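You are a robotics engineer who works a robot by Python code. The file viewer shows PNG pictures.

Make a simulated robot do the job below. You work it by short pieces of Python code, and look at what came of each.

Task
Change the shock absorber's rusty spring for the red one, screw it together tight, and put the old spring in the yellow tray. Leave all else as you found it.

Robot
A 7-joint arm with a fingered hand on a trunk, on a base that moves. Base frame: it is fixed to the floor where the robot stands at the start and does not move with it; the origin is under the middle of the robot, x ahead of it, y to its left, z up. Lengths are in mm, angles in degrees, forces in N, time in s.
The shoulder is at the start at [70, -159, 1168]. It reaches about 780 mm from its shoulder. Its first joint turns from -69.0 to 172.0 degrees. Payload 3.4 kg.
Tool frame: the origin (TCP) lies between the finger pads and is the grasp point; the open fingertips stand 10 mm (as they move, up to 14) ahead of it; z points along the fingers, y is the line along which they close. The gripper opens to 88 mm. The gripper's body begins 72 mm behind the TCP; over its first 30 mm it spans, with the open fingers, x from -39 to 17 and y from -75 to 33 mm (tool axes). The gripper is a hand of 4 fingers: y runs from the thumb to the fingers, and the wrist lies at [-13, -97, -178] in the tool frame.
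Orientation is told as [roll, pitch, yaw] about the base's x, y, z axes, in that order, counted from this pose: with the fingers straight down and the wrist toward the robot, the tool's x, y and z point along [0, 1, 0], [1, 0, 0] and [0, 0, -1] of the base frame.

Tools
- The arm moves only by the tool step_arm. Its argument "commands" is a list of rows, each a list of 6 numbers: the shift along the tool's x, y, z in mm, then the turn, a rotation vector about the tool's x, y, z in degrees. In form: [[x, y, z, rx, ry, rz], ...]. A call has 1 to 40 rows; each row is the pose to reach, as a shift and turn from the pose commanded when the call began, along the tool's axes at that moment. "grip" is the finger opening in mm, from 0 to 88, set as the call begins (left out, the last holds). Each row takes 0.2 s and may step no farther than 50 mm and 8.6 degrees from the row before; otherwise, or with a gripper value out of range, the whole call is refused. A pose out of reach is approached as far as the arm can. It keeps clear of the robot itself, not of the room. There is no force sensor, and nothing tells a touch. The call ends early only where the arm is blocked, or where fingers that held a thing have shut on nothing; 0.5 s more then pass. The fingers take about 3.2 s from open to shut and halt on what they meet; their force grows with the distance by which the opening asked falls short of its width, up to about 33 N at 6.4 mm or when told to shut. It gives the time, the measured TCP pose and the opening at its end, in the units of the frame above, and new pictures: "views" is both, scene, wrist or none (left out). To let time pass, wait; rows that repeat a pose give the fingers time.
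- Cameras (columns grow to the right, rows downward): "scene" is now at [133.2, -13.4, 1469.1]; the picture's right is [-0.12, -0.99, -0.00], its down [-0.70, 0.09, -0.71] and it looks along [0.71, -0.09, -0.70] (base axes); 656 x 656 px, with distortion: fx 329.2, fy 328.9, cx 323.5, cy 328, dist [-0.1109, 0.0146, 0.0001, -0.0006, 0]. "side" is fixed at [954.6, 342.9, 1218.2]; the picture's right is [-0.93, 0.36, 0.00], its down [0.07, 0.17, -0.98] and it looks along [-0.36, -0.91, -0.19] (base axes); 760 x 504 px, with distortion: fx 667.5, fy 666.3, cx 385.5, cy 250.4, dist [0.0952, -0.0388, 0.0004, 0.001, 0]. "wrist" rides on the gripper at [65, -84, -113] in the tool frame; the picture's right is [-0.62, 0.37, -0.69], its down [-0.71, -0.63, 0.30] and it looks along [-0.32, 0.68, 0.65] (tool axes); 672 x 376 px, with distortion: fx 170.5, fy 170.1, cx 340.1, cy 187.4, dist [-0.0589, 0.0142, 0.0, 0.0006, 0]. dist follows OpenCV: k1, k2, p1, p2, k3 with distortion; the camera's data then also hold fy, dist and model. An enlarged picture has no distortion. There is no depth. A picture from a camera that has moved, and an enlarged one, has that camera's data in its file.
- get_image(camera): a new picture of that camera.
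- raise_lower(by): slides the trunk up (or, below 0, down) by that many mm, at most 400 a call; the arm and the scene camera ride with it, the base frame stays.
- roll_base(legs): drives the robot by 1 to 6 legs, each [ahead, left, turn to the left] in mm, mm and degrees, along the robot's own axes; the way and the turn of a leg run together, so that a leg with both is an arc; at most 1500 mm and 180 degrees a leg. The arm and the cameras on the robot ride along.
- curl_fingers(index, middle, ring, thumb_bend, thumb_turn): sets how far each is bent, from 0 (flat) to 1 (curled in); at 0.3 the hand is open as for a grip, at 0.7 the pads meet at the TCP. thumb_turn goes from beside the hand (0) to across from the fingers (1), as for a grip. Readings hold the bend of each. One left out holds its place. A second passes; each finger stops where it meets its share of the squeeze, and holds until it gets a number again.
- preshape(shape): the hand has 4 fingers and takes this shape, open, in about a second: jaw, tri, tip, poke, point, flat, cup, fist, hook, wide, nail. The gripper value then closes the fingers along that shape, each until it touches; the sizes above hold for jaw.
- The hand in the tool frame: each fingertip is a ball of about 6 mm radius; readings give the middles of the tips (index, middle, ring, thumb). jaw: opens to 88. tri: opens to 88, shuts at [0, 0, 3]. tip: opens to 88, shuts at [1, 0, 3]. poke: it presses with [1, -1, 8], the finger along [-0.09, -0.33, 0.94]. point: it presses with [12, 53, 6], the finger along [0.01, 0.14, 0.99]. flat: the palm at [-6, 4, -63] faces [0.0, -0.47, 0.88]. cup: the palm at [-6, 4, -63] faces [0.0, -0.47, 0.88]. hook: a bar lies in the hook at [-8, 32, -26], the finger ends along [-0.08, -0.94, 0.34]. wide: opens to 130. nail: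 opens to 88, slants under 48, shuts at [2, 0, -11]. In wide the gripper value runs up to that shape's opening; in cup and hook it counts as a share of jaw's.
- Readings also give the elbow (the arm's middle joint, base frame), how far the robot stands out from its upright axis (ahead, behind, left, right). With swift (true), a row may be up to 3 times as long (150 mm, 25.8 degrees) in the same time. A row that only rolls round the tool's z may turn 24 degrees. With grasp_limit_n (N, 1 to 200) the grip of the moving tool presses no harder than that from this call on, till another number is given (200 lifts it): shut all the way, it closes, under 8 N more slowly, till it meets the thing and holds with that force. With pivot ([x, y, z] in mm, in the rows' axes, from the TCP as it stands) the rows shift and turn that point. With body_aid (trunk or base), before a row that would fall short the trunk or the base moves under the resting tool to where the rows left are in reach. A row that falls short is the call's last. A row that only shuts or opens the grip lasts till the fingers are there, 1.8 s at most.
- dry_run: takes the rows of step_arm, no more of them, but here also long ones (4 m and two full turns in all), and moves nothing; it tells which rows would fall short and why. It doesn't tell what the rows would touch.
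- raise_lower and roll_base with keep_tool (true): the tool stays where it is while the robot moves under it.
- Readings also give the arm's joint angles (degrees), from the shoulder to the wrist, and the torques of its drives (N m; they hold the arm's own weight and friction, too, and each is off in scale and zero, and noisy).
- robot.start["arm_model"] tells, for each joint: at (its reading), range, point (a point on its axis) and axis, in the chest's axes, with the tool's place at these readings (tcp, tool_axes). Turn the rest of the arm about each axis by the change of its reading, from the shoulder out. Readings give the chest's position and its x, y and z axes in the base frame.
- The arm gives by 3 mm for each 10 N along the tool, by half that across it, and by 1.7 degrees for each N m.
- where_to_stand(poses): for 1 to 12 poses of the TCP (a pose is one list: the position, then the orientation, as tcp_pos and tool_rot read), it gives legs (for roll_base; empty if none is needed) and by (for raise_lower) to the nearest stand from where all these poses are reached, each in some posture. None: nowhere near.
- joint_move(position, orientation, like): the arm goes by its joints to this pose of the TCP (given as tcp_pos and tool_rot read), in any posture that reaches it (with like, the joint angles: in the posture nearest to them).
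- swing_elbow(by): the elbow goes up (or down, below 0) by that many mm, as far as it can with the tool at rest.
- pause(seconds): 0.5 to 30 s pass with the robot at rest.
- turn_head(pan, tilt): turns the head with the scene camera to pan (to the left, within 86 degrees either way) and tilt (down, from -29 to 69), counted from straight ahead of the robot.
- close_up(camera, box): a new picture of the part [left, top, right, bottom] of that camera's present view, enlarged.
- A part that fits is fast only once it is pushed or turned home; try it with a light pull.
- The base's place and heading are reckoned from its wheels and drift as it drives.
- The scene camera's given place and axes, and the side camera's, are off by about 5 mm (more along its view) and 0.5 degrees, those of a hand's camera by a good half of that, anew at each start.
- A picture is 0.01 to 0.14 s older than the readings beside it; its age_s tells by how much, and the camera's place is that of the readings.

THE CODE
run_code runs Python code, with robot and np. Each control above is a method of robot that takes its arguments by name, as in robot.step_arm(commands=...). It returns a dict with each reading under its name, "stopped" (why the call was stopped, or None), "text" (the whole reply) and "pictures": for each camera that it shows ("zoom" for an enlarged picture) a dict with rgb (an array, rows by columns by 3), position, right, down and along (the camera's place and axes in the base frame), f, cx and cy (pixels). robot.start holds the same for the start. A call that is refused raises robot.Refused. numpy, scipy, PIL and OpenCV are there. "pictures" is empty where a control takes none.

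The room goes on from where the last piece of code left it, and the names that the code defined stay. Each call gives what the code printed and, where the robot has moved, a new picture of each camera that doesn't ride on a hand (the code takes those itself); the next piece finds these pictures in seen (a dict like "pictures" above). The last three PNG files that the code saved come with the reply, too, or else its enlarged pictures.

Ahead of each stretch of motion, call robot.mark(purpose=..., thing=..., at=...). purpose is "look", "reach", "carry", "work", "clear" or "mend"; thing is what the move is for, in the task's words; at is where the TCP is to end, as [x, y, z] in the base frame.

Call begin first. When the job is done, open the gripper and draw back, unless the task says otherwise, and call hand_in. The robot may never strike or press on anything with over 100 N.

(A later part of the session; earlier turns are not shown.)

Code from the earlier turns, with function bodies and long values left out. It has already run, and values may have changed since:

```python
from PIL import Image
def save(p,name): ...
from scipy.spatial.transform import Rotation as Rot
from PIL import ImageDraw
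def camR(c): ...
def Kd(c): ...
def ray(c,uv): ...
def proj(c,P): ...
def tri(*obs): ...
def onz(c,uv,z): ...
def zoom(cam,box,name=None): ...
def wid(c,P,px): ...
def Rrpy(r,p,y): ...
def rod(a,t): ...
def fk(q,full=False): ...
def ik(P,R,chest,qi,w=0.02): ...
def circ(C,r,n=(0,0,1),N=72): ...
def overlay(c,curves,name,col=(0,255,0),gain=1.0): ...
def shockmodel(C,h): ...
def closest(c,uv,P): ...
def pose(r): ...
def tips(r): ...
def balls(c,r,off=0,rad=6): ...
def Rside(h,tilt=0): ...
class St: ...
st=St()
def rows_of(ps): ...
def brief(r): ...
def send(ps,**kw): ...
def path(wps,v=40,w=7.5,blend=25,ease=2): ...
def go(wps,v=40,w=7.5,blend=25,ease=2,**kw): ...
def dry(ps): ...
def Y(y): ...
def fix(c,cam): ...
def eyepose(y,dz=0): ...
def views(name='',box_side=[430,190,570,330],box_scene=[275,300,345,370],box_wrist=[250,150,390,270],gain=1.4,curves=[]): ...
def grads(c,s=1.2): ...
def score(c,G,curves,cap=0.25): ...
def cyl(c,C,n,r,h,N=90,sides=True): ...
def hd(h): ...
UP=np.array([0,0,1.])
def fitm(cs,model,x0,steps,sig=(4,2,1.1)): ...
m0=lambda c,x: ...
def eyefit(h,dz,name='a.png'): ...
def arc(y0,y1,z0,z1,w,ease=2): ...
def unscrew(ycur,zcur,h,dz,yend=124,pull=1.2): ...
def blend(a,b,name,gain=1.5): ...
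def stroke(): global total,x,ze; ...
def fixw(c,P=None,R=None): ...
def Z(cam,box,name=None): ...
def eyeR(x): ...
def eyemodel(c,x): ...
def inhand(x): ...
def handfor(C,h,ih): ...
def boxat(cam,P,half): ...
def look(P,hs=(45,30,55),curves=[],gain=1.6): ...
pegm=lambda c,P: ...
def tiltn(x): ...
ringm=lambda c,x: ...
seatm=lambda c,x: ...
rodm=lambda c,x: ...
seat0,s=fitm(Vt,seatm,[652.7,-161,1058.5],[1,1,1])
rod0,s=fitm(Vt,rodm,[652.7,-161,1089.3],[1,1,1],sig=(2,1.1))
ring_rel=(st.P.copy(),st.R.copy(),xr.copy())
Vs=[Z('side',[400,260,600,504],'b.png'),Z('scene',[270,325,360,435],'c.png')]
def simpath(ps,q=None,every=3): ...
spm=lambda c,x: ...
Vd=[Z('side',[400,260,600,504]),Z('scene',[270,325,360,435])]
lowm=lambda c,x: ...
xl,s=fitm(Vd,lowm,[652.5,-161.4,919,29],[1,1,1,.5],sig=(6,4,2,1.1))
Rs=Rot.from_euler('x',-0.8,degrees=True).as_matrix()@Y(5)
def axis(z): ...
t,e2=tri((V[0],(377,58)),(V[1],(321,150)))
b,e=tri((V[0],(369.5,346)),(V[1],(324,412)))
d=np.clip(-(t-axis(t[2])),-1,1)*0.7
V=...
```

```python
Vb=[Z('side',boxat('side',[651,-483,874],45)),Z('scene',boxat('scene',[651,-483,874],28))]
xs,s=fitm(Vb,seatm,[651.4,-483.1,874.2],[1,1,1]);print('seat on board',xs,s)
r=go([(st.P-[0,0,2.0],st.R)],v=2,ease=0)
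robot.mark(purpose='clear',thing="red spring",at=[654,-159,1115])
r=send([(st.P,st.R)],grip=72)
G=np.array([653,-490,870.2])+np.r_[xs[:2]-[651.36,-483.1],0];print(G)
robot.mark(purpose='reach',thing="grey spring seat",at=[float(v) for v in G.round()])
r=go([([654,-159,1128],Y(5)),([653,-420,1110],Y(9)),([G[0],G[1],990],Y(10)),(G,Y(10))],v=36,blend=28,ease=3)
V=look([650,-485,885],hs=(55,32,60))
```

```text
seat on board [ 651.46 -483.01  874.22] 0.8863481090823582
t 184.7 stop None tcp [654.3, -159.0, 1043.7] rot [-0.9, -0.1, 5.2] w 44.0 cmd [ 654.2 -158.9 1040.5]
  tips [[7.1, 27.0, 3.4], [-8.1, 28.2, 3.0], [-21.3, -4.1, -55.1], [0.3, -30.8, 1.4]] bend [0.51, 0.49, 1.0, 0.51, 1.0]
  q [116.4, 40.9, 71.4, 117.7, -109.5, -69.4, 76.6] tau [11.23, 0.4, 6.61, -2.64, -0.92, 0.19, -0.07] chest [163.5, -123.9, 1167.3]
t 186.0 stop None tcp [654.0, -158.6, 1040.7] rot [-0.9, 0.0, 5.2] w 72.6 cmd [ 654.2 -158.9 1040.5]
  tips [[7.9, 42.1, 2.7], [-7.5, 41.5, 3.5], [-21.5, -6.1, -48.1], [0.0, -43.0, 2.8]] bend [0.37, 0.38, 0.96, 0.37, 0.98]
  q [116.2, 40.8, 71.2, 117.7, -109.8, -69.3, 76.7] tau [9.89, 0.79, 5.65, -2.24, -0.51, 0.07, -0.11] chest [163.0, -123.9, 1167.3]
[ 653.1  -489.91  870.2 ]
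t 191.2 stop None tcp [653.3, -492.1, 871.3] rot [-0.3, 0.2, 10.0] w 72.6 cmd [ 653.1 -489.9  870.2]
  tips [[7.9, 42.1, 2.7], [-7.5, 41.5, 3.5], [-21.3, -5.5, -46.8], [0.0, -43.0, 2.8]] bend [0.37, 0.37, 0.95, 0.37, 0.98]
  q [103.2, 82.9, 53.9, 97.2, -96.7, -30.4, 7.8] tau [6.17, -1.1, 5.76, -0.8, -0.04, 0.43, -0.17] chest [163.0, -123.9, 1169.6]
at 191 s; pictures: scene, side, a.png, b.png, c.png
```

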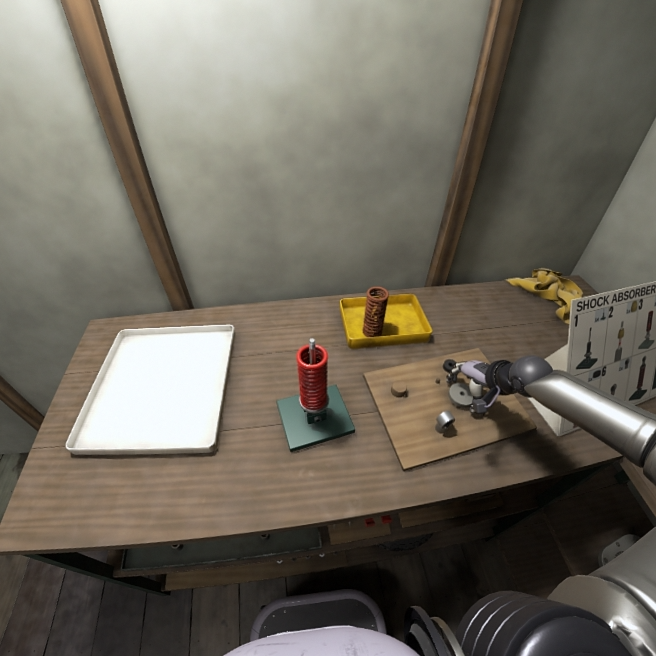

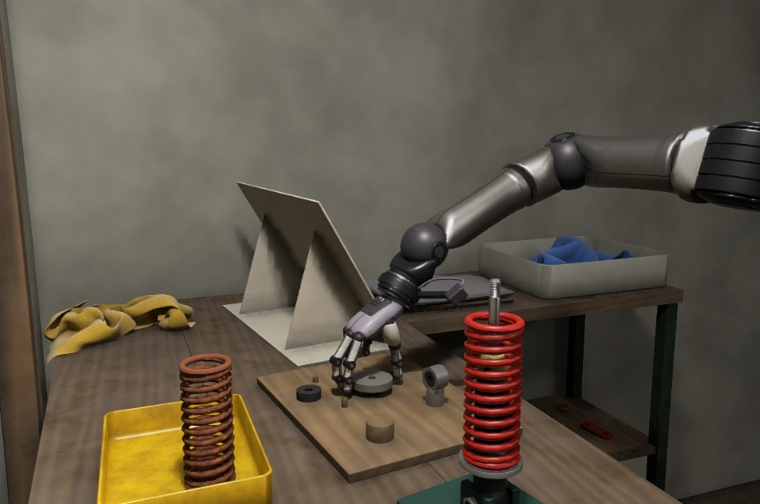

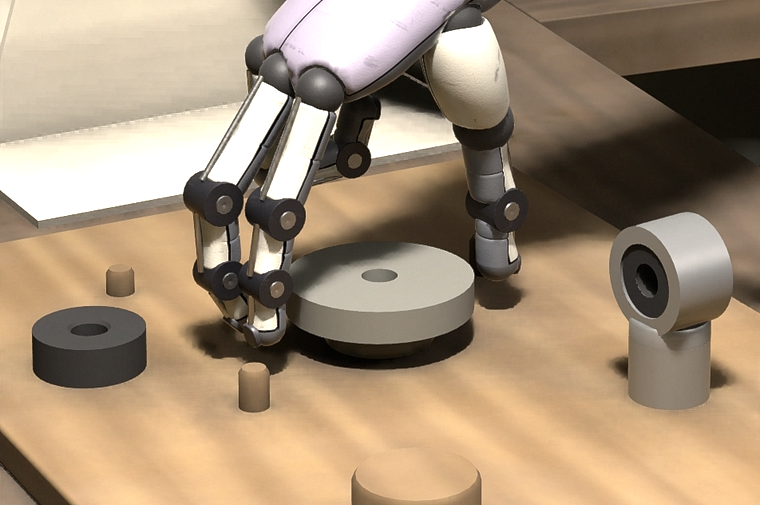

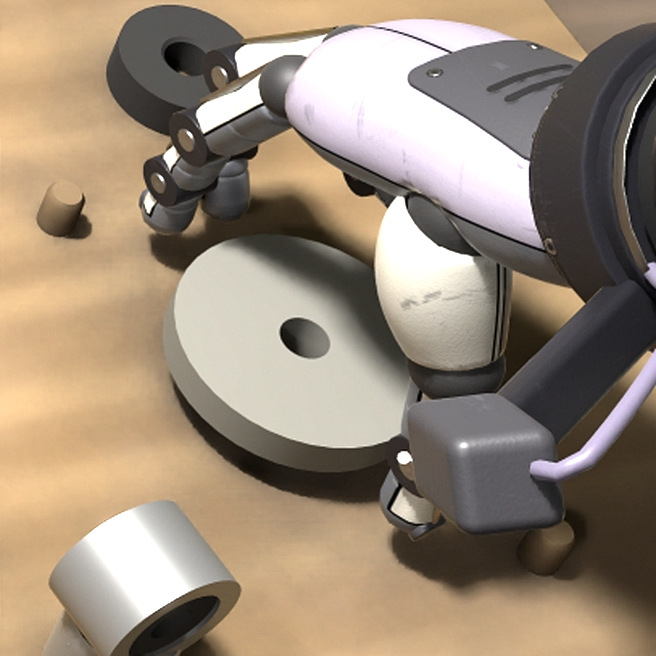

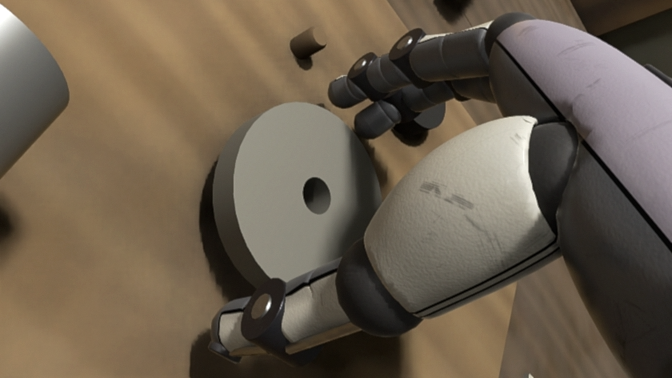

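```python
Vt2=[Z('side',[445,260,545,340]),Z('scene',[283,322,343,382])]
rod1,s=fitm(Vt2,rodm,rod0,[1,1,1],sig=(2,1.1));print('rod',rod1,s,rod0)
Vfull=[Z('side',[400,260,600,504])];blend(Vs[0],Vfull[0],'d.png')
r=send([(st.P,st.R)],grip=0,grasp_limit_n=9)
assert 45<r['width']<60
robot.mark(purpose='carry',thing="grey spring seat, onto the rod",at=[653,-161,1060])
r=go([([653,-490,1040],Y(10)),([653,-330,1128],Y(13)),([653.0,-162.2,1126],Y(15)),([653.0,-162.2,1115],Y(15))],v=32,blend=50,ease=4)
def seatfit(z):
    V=look([652.5,-161.4,z-10],hs=(55,36,60))
    xs,s=fitm(V[:2],seatm,[652.5,-161.4,z,0,0],[1,1,1,3,3],sig=(6,4,2,1.1));print('seat',xs,s)
    n=tiltn(xs);b=xs[:3]-14.9*n;print('mouth',b,'off axis',b-axis(b[2])-(rod1-rod0)*[1,1,0])
    for c,nm in zip(V[:2],'ab'): overlay(c,seatm(c,xs)+[circ(b,16,n)]+rodm(c,rod1),nm+'.png',gain=1.5)
    return xs,b,V
xs,b,V=seatfit(1112)
```

```text
rod [ 652.46 -161.39 1090.65] 0.7129237714327183 [ 652.44 -161.34 1089.95]
t 193.1 stop None tcp [653.5, -492.3, 871.0] rot [-0.3, 0.2, 10.0] w 50.1 cmd [ 653.1 -489.9  870.2]
  tips [[8.2, 31.1, 3.3], [-8.5, 30.4, 2.8], [-21.0, -5.7, -51.4], [-0.2, -32.4, 2.7]] bend [0.47, 0.48, 0.99, 0.47, 0.99]
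  q [103.2, 82.8, 53.9, 97.1, -96.7, -30.3, 7.8] tau [6.9, -1.34, 5.99, -0.4, -0.16, 0.37, -0.14] chest [163.1, -124.0, 1169.6]
t 198.2 stop None tcp [652.9, -162.7, 1114.9] rot [0.0, 0.2, 14.9] w 50.5 cmd [ 653.  -162.2 1115. ]
  tips [[8.2, 31.1, 3.3], [-8.5, 30.4, 2.8], [-21.0, -3.9, -54.7], [-0.6, -33.2, 3.4]] bend [0.47, 0.48, 1.0, 0.47, 1.0]
  q [122.1, 44.2, 77.0, 113.1, -95.7, -68.5, 57.4] tau [9.58, 0.84, 5.95, -2.15, -0.59, 0.35, -0.08] chest [163.3, -123.6, 1167.7]
seat [ 653.72 -160.77 1113.7    -0.66   -0.03] 0.7239483737529225
mouth [ 653.73 -160.94 1098.81] off axis [1.34 0.49 0.  ]
at 198 s; pictures: scene, side, c.png, a.png, b.png
```

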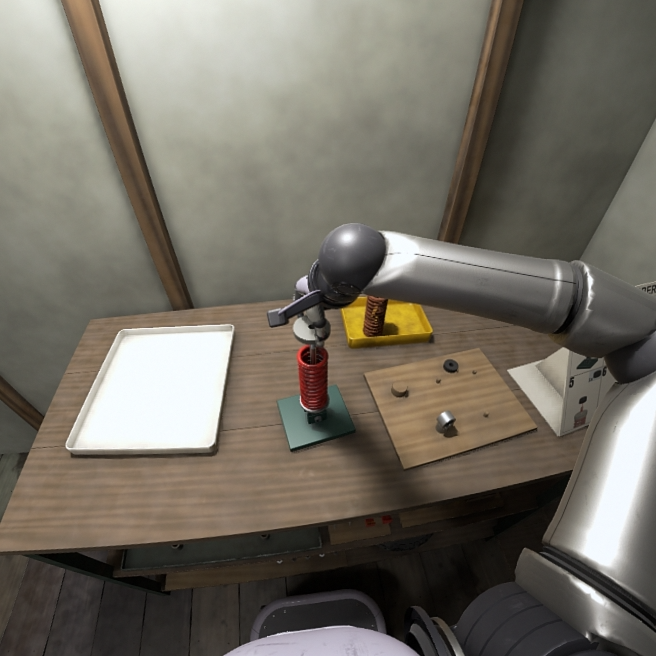

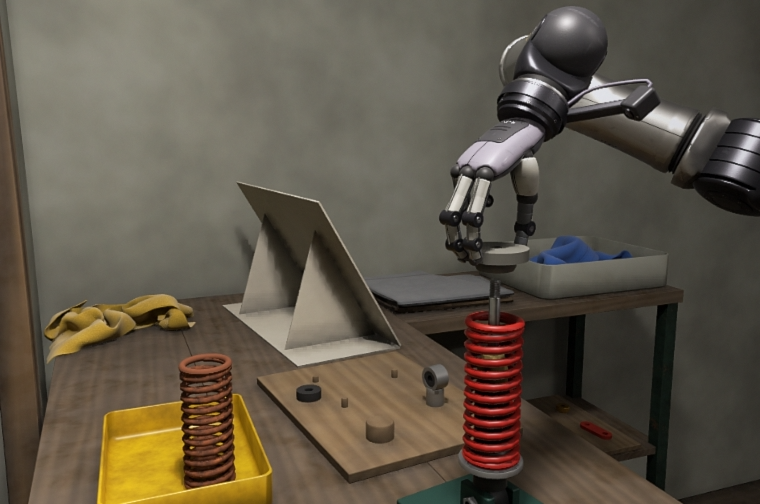

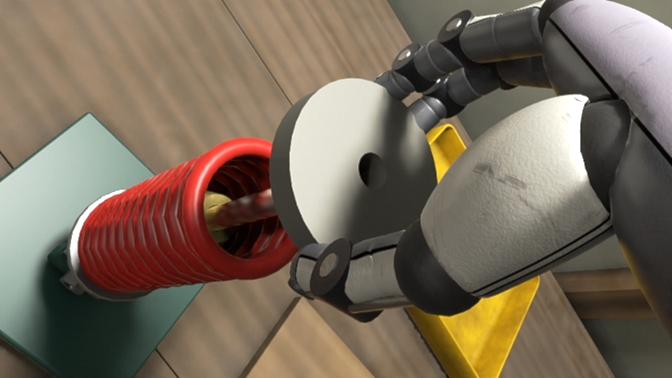

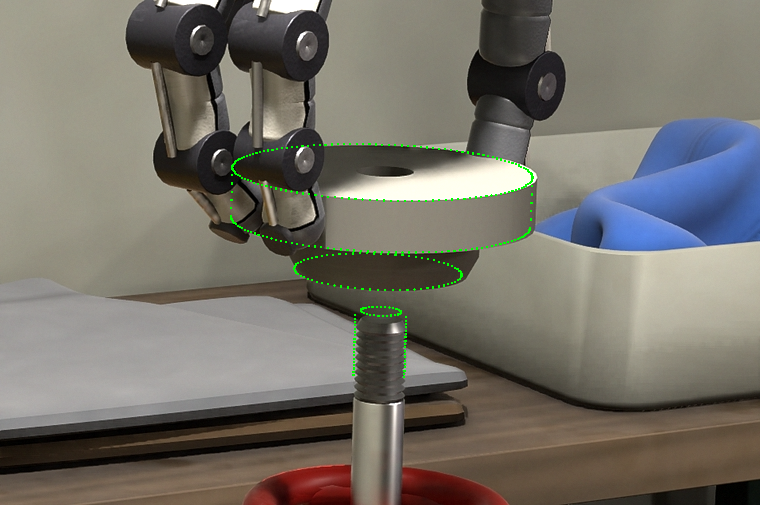

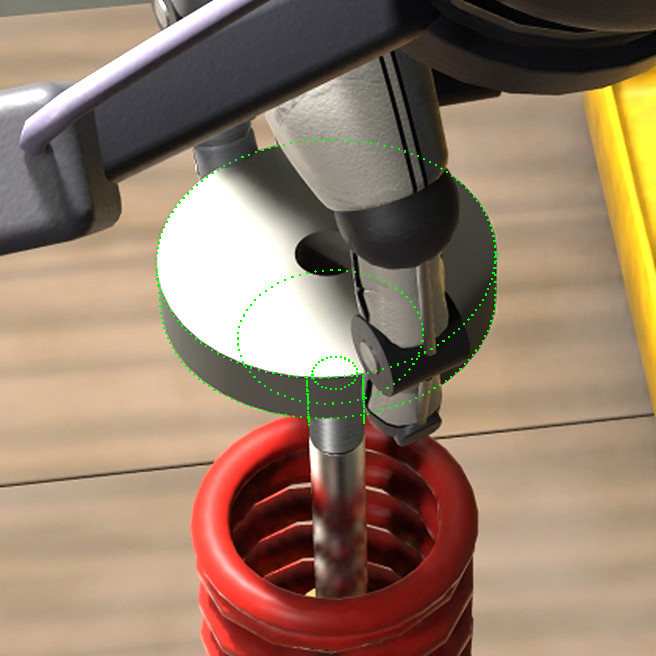

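```python
P=st.P+[-0.7,-1.1,0]
r=go([(P+[0,0,-5],st.R),(P+[0,0,-32],st.R)],v=4,blend=1,ease=1)
V=look([652.5,-161.4,1078],hs=(55,36,60))
```

```text
t 200.6 stop None tcp [652.3, -163.3, 1083.4] rot [0.0, 0.2, 14.9] w 50.4 cmd [ 652.3 -163.3 1083. ]
  tips [[8.2, 31.1, 3.3], [-8.5, 30.4, 2.8], [-21.0, -3.9, -54.7], [0.2, -32.7, 3.2]] bend [0.47, 0.48, 1.0, 0.47, 0.99]
  q [120.1, 44.8, 74.0, 115.8, -100.1, -65.6, 60.4] tau [9.6, 0.93, 5.73, -2.07, -0.62, 0.32, -0.13] chest [163.3, -123.7, 1167.7]
at 201 s; pictures: scene, side, a.png, b.png, c.png
```

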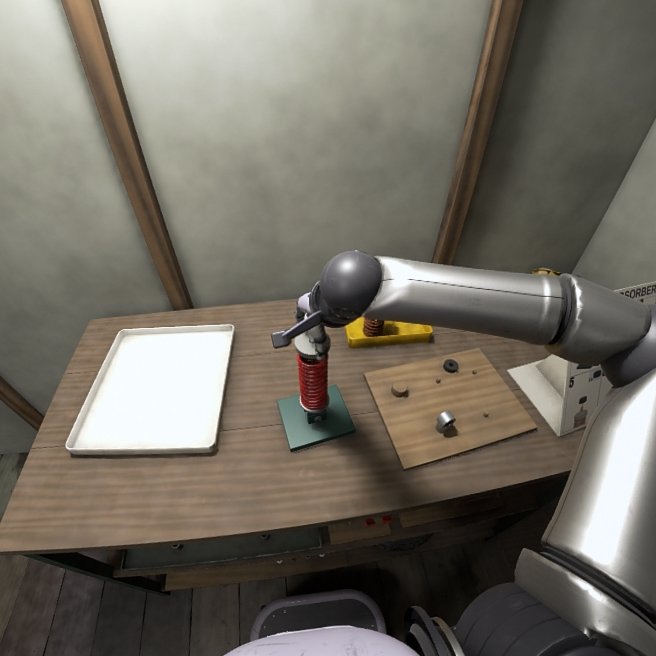

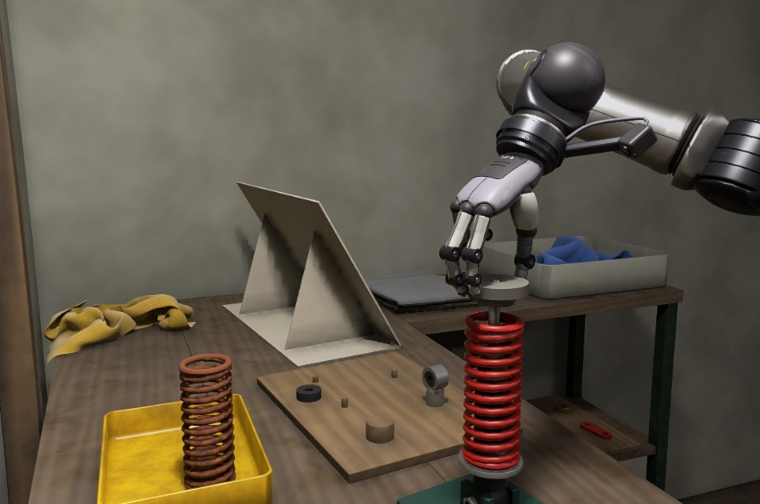

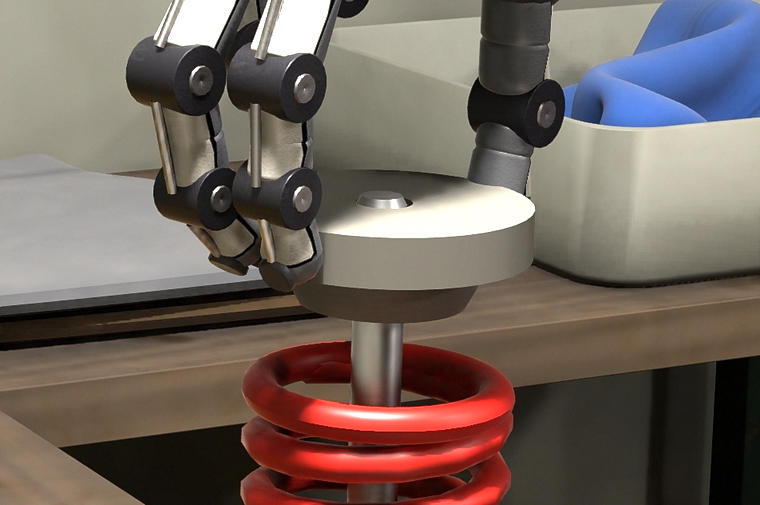

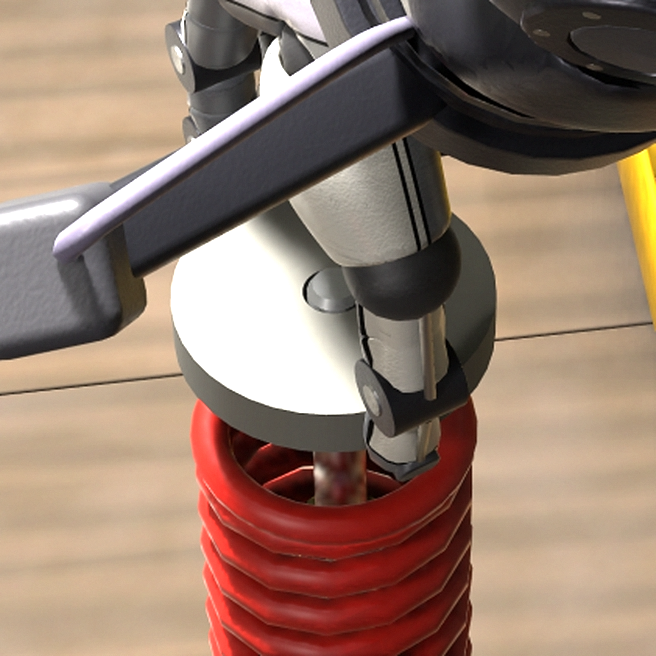

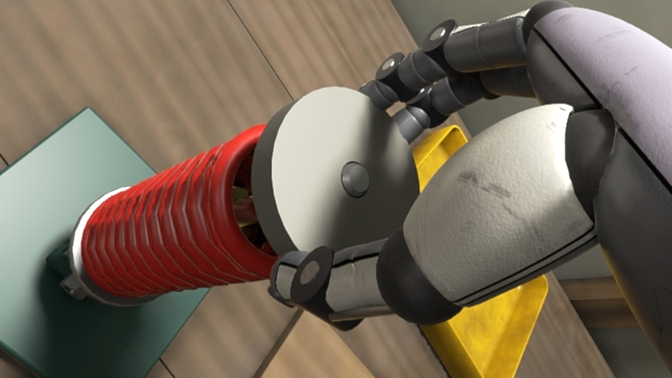

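```python
r=go([(st.P+[0.2,0.3,-26],st.R)],v=4.5,ease=1)
V=look([652.5,-161.4,1066],hs=(55,36,60))
xs,s=fitm(V[:2],seatm,[*seat0,0,0],[1,1,1,3,3]);print(xs,s,seat0)
for c,nm in zip(V[:2],'ab'): overlay(c,seatm(c,seat0),nm+'.png',gain=1.5)
```

```text
t 202.4 stop None tcp [654.3, -164.6, 1058.5] rot [0.0, 0.1, 14.9] w 50.2 cmd [ 652.5 -163.  1057. ]
  tips [[8.2, 31.1, 3.3], [-8.5, 30.4, 2.8], [-21.0, -3.9, -54.7], [0.2, -32.7, 3.2]] bend [0.47, 0.48, 1.0, 0.47, 1.0]
  q [116.9, 45.3, 73.1, 117.2, -104.6, -64.0, 62.7] tau [8.32, 0.67, 4.65, -1.32, -0.27, 0.13, -0.09] chest [163.1, -123.6, 1168.0]
[ 653.27 -161.8  1059.06   -1.52    0.11] 0.6644235893471182 [ 652.59 -161.49 1058.75]
at 202 s; pictures: scene, side, c.png, a.png, b.png
```

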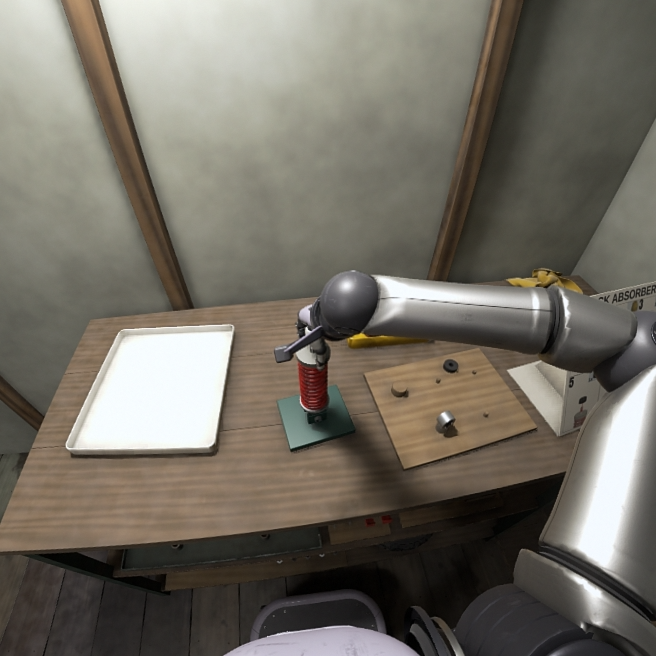

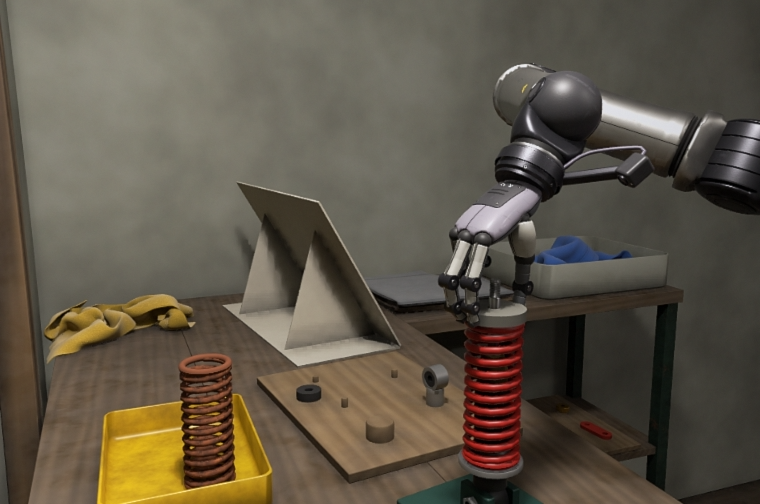

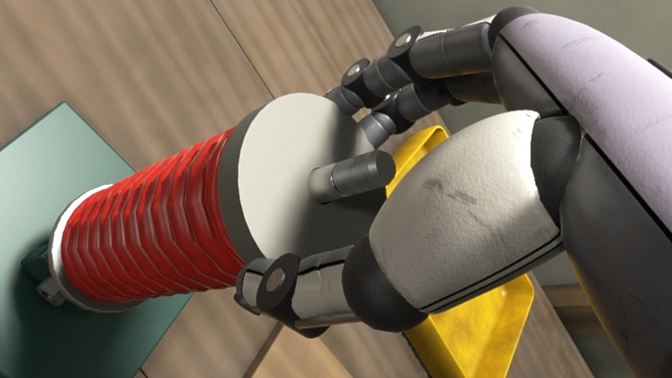

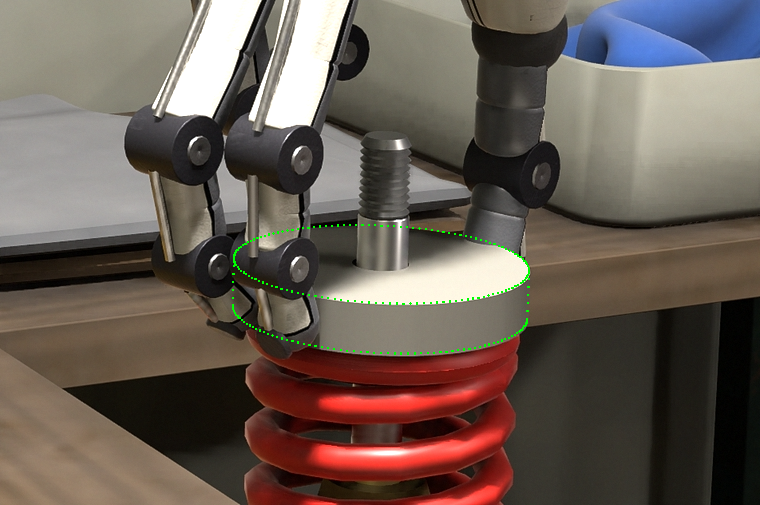

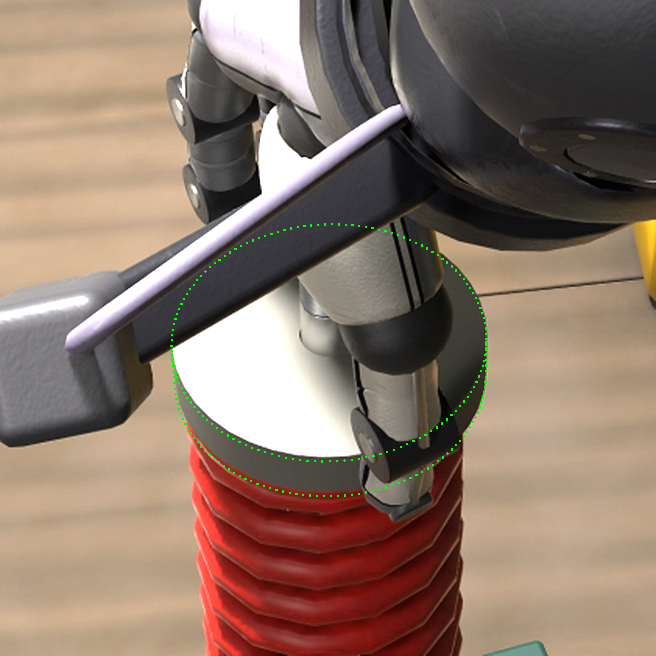

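```python
Vb=[Z('side',boxat('side',ring_rel[2][:3],40)),Z('scene',boxat('scene',ring_rel[2][:3],26))]
xr,s=fitm(Vb,ringm,ring_rel[2][:3],[1,1,1],sig=(2,1.1));print('ring on board',xr,s,ring_rel[2])
robot.mark(purpose='clear',thing="grey spring seat",at=[653,-163,1115])
r=send([(st.P,st.R)]+path([(st.P+[0,0,30],st.R)],v=16,ease=1),grip=68)
G=ring_rel[0]+np.r_[np.clip(xr[:2]-ring_rel[2][:2],-2,2),-0.8];print(G)
robot.mark(purpose='reach',thing="black ring",at=[float(v) for v in G.round()])
r=go([([652.5,-163,1128],Y(15)),([715,-430,1100],Y(11)),([G[0],G[1],980],Y(10)),(G,Y(10))],v=36,blend=28,ease=3,grip=48)
V=look([742,-500,870],hs=(40,28,55))
```

```text
ring on board [ 738.64 -494.35  865.24] 0.9616295536696967 [ 738.52 -494.56  865.45    0.33    1.18]
t 204.6 stop None tcp [652.1, -164.7, 1087.3] rot [0.0, 0.2, 14.9] w 68.5 cmd [ 652.5 -163.  1087. ]
  tips [[7.3, 40.2, 3.9], [-7.8, 40.0, 3.1], [-21.1, -5.6, -47.5], [-0.3, -41.4, 3.4]] bend [0.39, 0.39, 0.95, 0.39, 0.98]
  q [120.1, 44.9, 74.7, 115.6, -99.7, -66.1, 60.1] tau [9.99, 0.54, 5.95, -2.38, -0.45, 0.12, -0.15] chest [163.2, -123.7, 1167.9]
[ 742.12 -499.79  863.87]
t 209.0 stop None tcp [742.0, -500.6, 864.6] rot [-0.1, -0.1, 10.1] w 49.0 cmd [ 742.1 -499.8  863.9]
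  tips [[7.4, 29.0, 4.1], [-7.1, 29.3, 2.9], [-19.6, -5.6, -47.1], [0.3, -31.4, 2.7]] bend [0.48, 0.48, 0.95, 0.47, 0.99]
  q [90.1, 64.4, 64.8, 71.1, -75.2, -29.4, -9.6] tau [9.45, 1.15, 5.06, -1.31, -0.06, 0.5, -0.1] chest [162.6, -124.8, 1168.3]
at 209 s; pictures: scene, side, a.png, b.png, c.png
```

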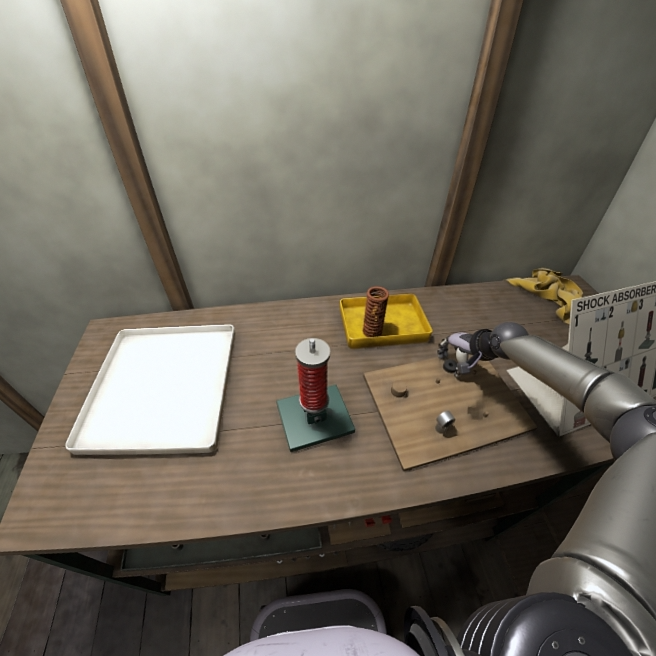

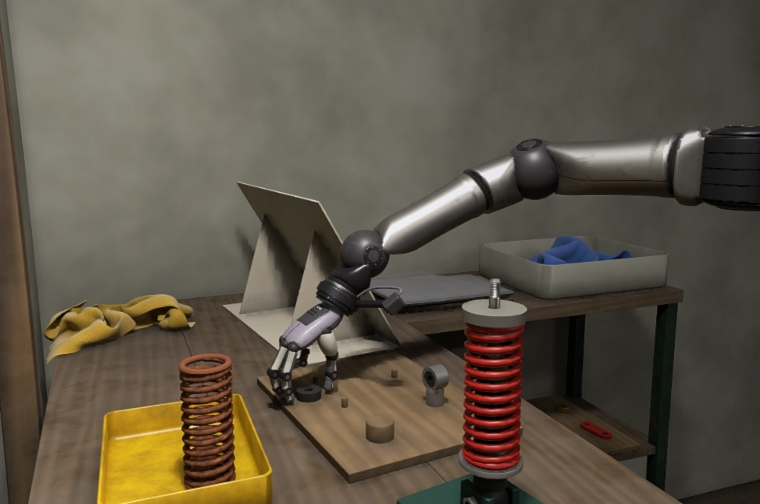

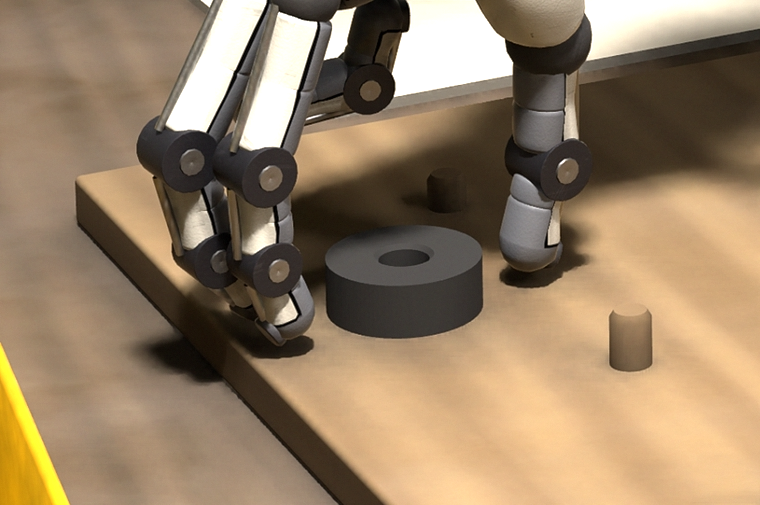

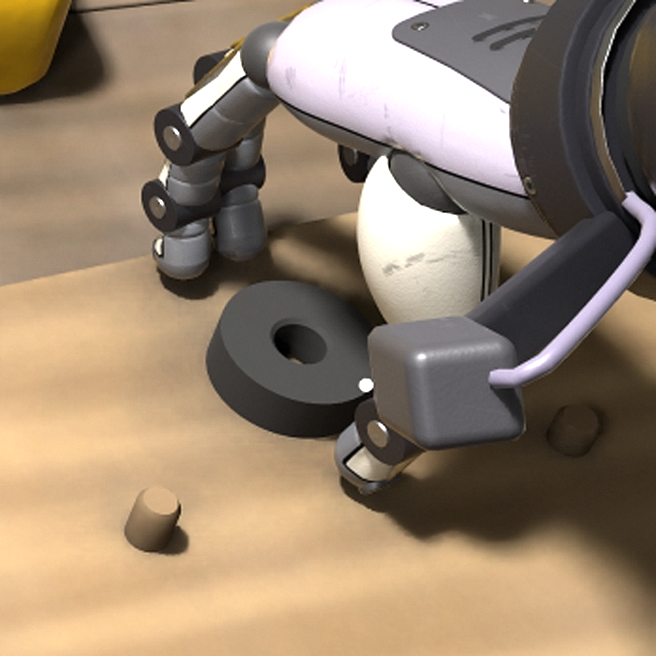

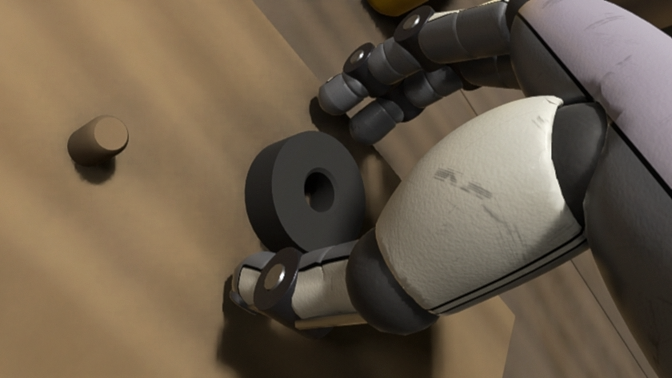

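```python
Vt3=[Z('side',[445,260,545,340]),Z('scene',[283,322,343,382])]
seat1,s=fitm(Vt3,seatm,[*seat0,0,0],[1,1,1,2,2]);print('seat now',seat1,s,seat0)
r=send([(st.P,st.R)],grip=0,grasp_limit_n=8)
assert 22<r['width']<34
robot.mark(purpose='carry',thing="black ring, onto the rod",at=[653,-162,1074])
r=go([([742,-500,1030],Y(10)),([690,-320,1122],Y(13)),([652.6,-162.2,1120],Y(15)),([652.6,-162.2,1108],Y(15))],v=32,blend=50,ease=4)
V=look([652.5,-161.4,1094],hs=(48,32,55))
xr,s=fitm(V[:2],ringm,[652.5,-161.4,1103,0,0],[1,1,1,3,3],sig=(6,4,2,1.1));print(xr,s,xr[:3]-axis(xr[2]))
for c,n in zip(V[:2],'abc'): overlay(c,ringm(c,xr)+[np.array([axis(z) for z in np.arange(1065,1115,2)])],n+'.png',gain=1.9)
```

```text
seat now [ 653.31 -161.66 1058.75   -0.58   -0.21] 0.8205707178948798 [ 652.59 -161.49 1058.75]
t 210.9 stop None tcp [741.9, -500.6, 864.4] rot [-0.1, 0.0, 10.1] w 25.9 cmd [ 742.1 -499.8  863.9]
  tips [[7.5, 16.6, 2.6], [-6.5, 19.1, 3.3], [-20.9, -5.4, -51.4], [0.2, -20.1, 2.9]] bend [0.6, 0.59, 0.99, 0.56, 1.0]
  q [90.1, 64.5, 64.7, 71.1, -75.2, -29.4, -9.6] tau [9.82, 1.27, 5.58, -1.22, -0.07, 0.37, -0.13] chest [162.6, -124.9, 1168.3]
t 215.8 stop None tcp [653.1, -162.8, 1108.8] rot [-0.2, -0.1, 15.0] w 24.9 cmd [ 652.6 -162.2 1108. ]
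  tips [[7.5, 16.6, 2.6], [-8.3, 18.3, 2.7], [-20.7, -3.1, -56.0], [-0.3, -22.2, 3.1]] bend [0.61, 0.59, 1.0, 0.57, 1.0]
  q [122.3, 44.2, 75.8, 114.1, -96.6, -67.6, 58.3] tau [9.23, 0.63, 5.37, -2.14, -0.57, 0.27, -0.09] chest [163.0, -122.8, 1168.4]
[ 652.99 -163.8  1105.09    3.16   -1.85] 0.5971245157015734 [ 0.66 -2.39  0.  ]
at 216 s; pictures: scene, side, c.png, a.png, b.png
```

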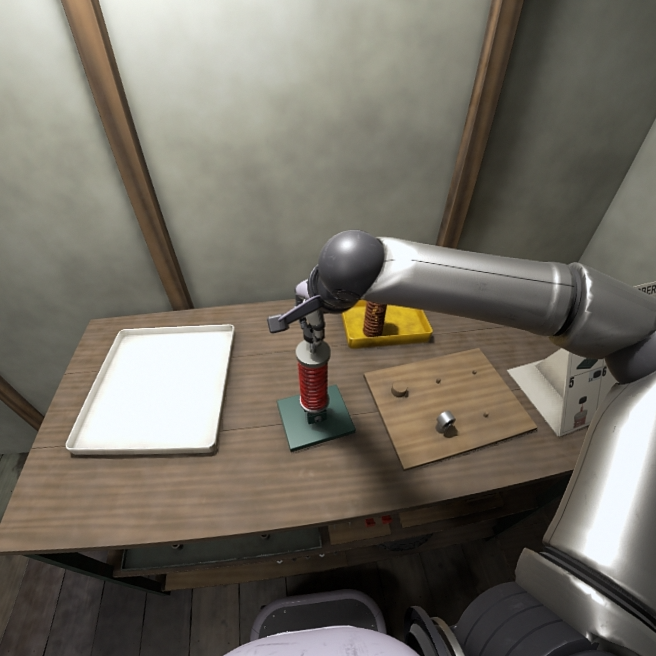

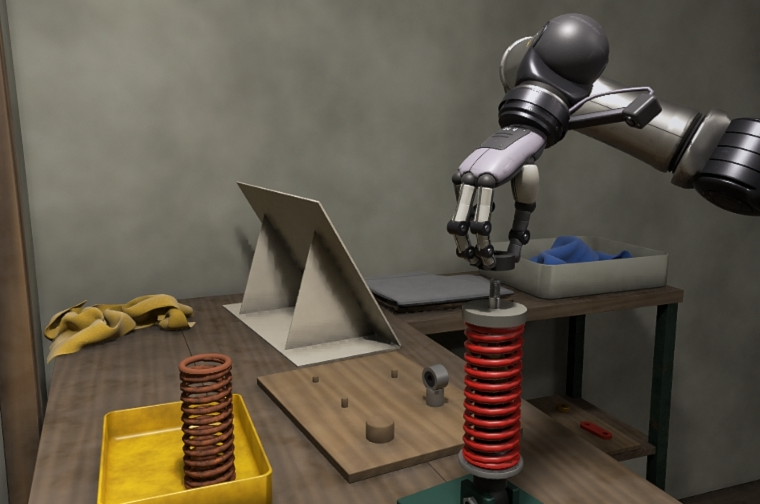

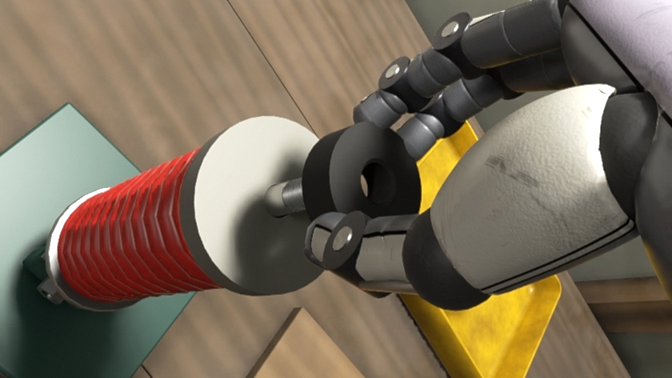

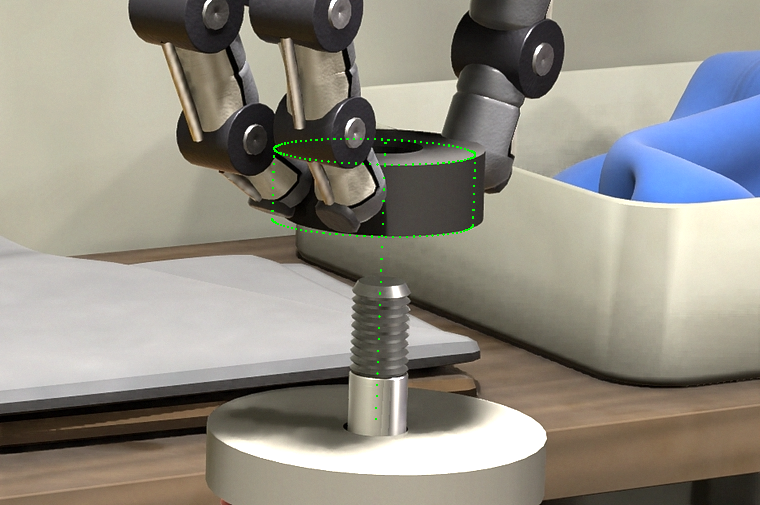

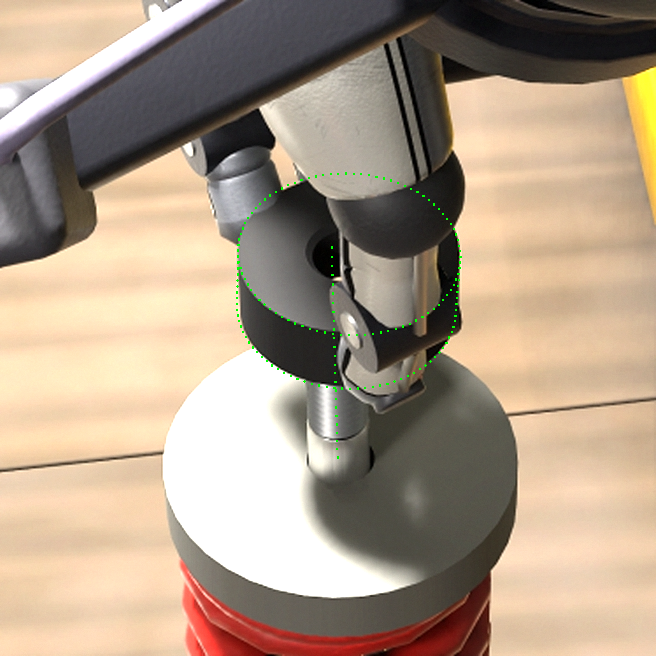

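```python
x0=axis(1105.5)+[-1.55,-2.1,0]
xr,s=fitm(V[:2],ringm,[*x0,0,0],[.5,.5,.5,2,2],sig=(2,1.1));off=xr[:3]-axis(xr[2]);print(xr,s,off)
assert np.linalg.norm(off-[-1.55,-2.1,0])<1.2
P=st.P-(off+[-1.55,-2.1,0])/2+[0,-0.15,0]
r=go([(P+[0,0,-6],st.R),(P+[0,0,-24],st.R)],v=4,blend=1,ease=1)
V=look([652.5,-161.4,1082],hs=(48,32,55))
```

```text
[ 652.08 -163.94 1106.16   -0.42   -0.19] 0.6368829822156583 [-0.24 -2.52  0.  ]
Traceback (most recent call last):
  File "code58", line 4, in <module>
    assert np.linalg.norm(off-[-1.55,-2.1,0])<1.2
           ^^^^^^^^^^^^^^^^^^^^^^^^^^^^^^^^^^^^^^
AssertionError
at 216 s; pictures: none, as the robot has not moved
```

```python
V=look([652.5,-161.4,1098],hs=(30,26,40))
for c,n in zip(V,'abc'):
    im=Image.fromarray(np.clip(255*(np.asarray(c['rgb'])/255.)**0.55,0,255).astype(np.uint8));d=ImageDraw.Draw(im)
    for cvs,col in ((ringm(c,xr),(0,255,0)),(ringm(c,x0),(255,0,255)),(rodm(c,axis(1089.3)),(0,255,255))):
        for cv in cvs:
            for u,v in proj(c,cv): d.ellipse([u-.7,v-.7,u+.7,v+.7],fill=col)
    im.save(n+'.png')
```

```text
at 216 s; pictures: a.png, b.png, c.png
```

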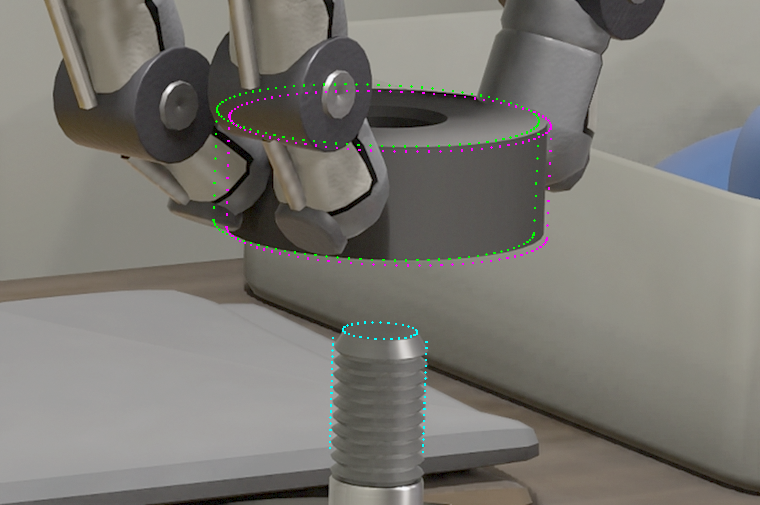

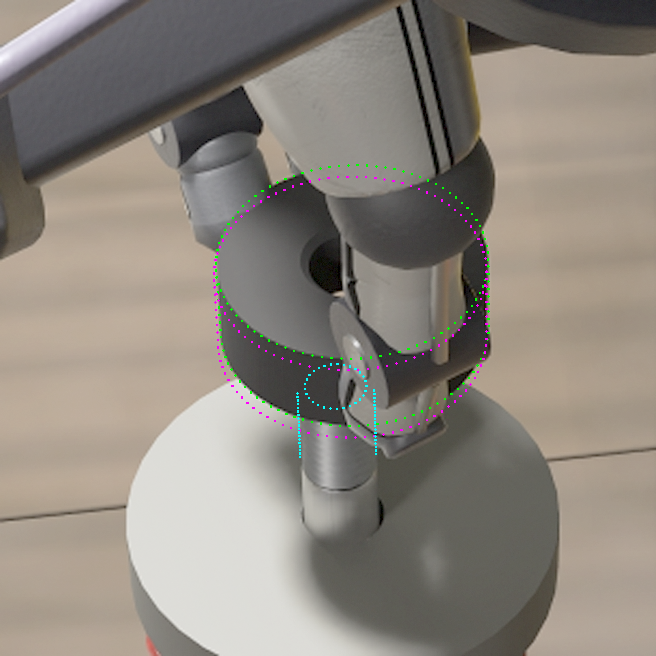

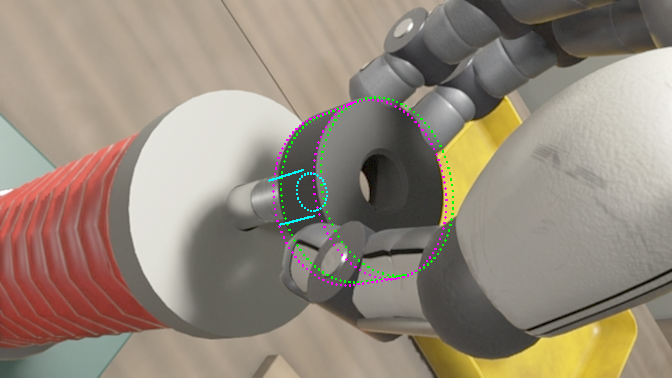

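```python
P=st.P+[1.25,2.15,0]
r=go([(P+[0,0,-7],st.R),(P+[0,0,-24],st.R)],v=4,blend=1,ease=1)
V=look([652.5,-161.4,1082],hs=(48,32,55))
```

```text
t 217.9 stop None tcp [653.9, -162.2, 1083.9] rot [-0.2, -0.1, 15.0] w 24.9 cmd [ 653.8 -160.  1084. ]
  tips [[7.5, 16.6, 2.6], [-8.3, 18.3, 2.7], [-20.7, -3.1, -56.0], [-0.7, -21.5, 3.3]] bend [0.61, 0.59, 1.0, 0.57, 1.0]
  q [120.5, 44.0, 73.5, 115.4, -100.1, -65.2, 60.6] tau [9.69, 1.0, 5.37, -2.02, -0.58, 0.23, -0.06] chest [163.0, -122.8, 1168.4]
at 218 s; pictures: scene, side, a.png, b.png, c.png
```

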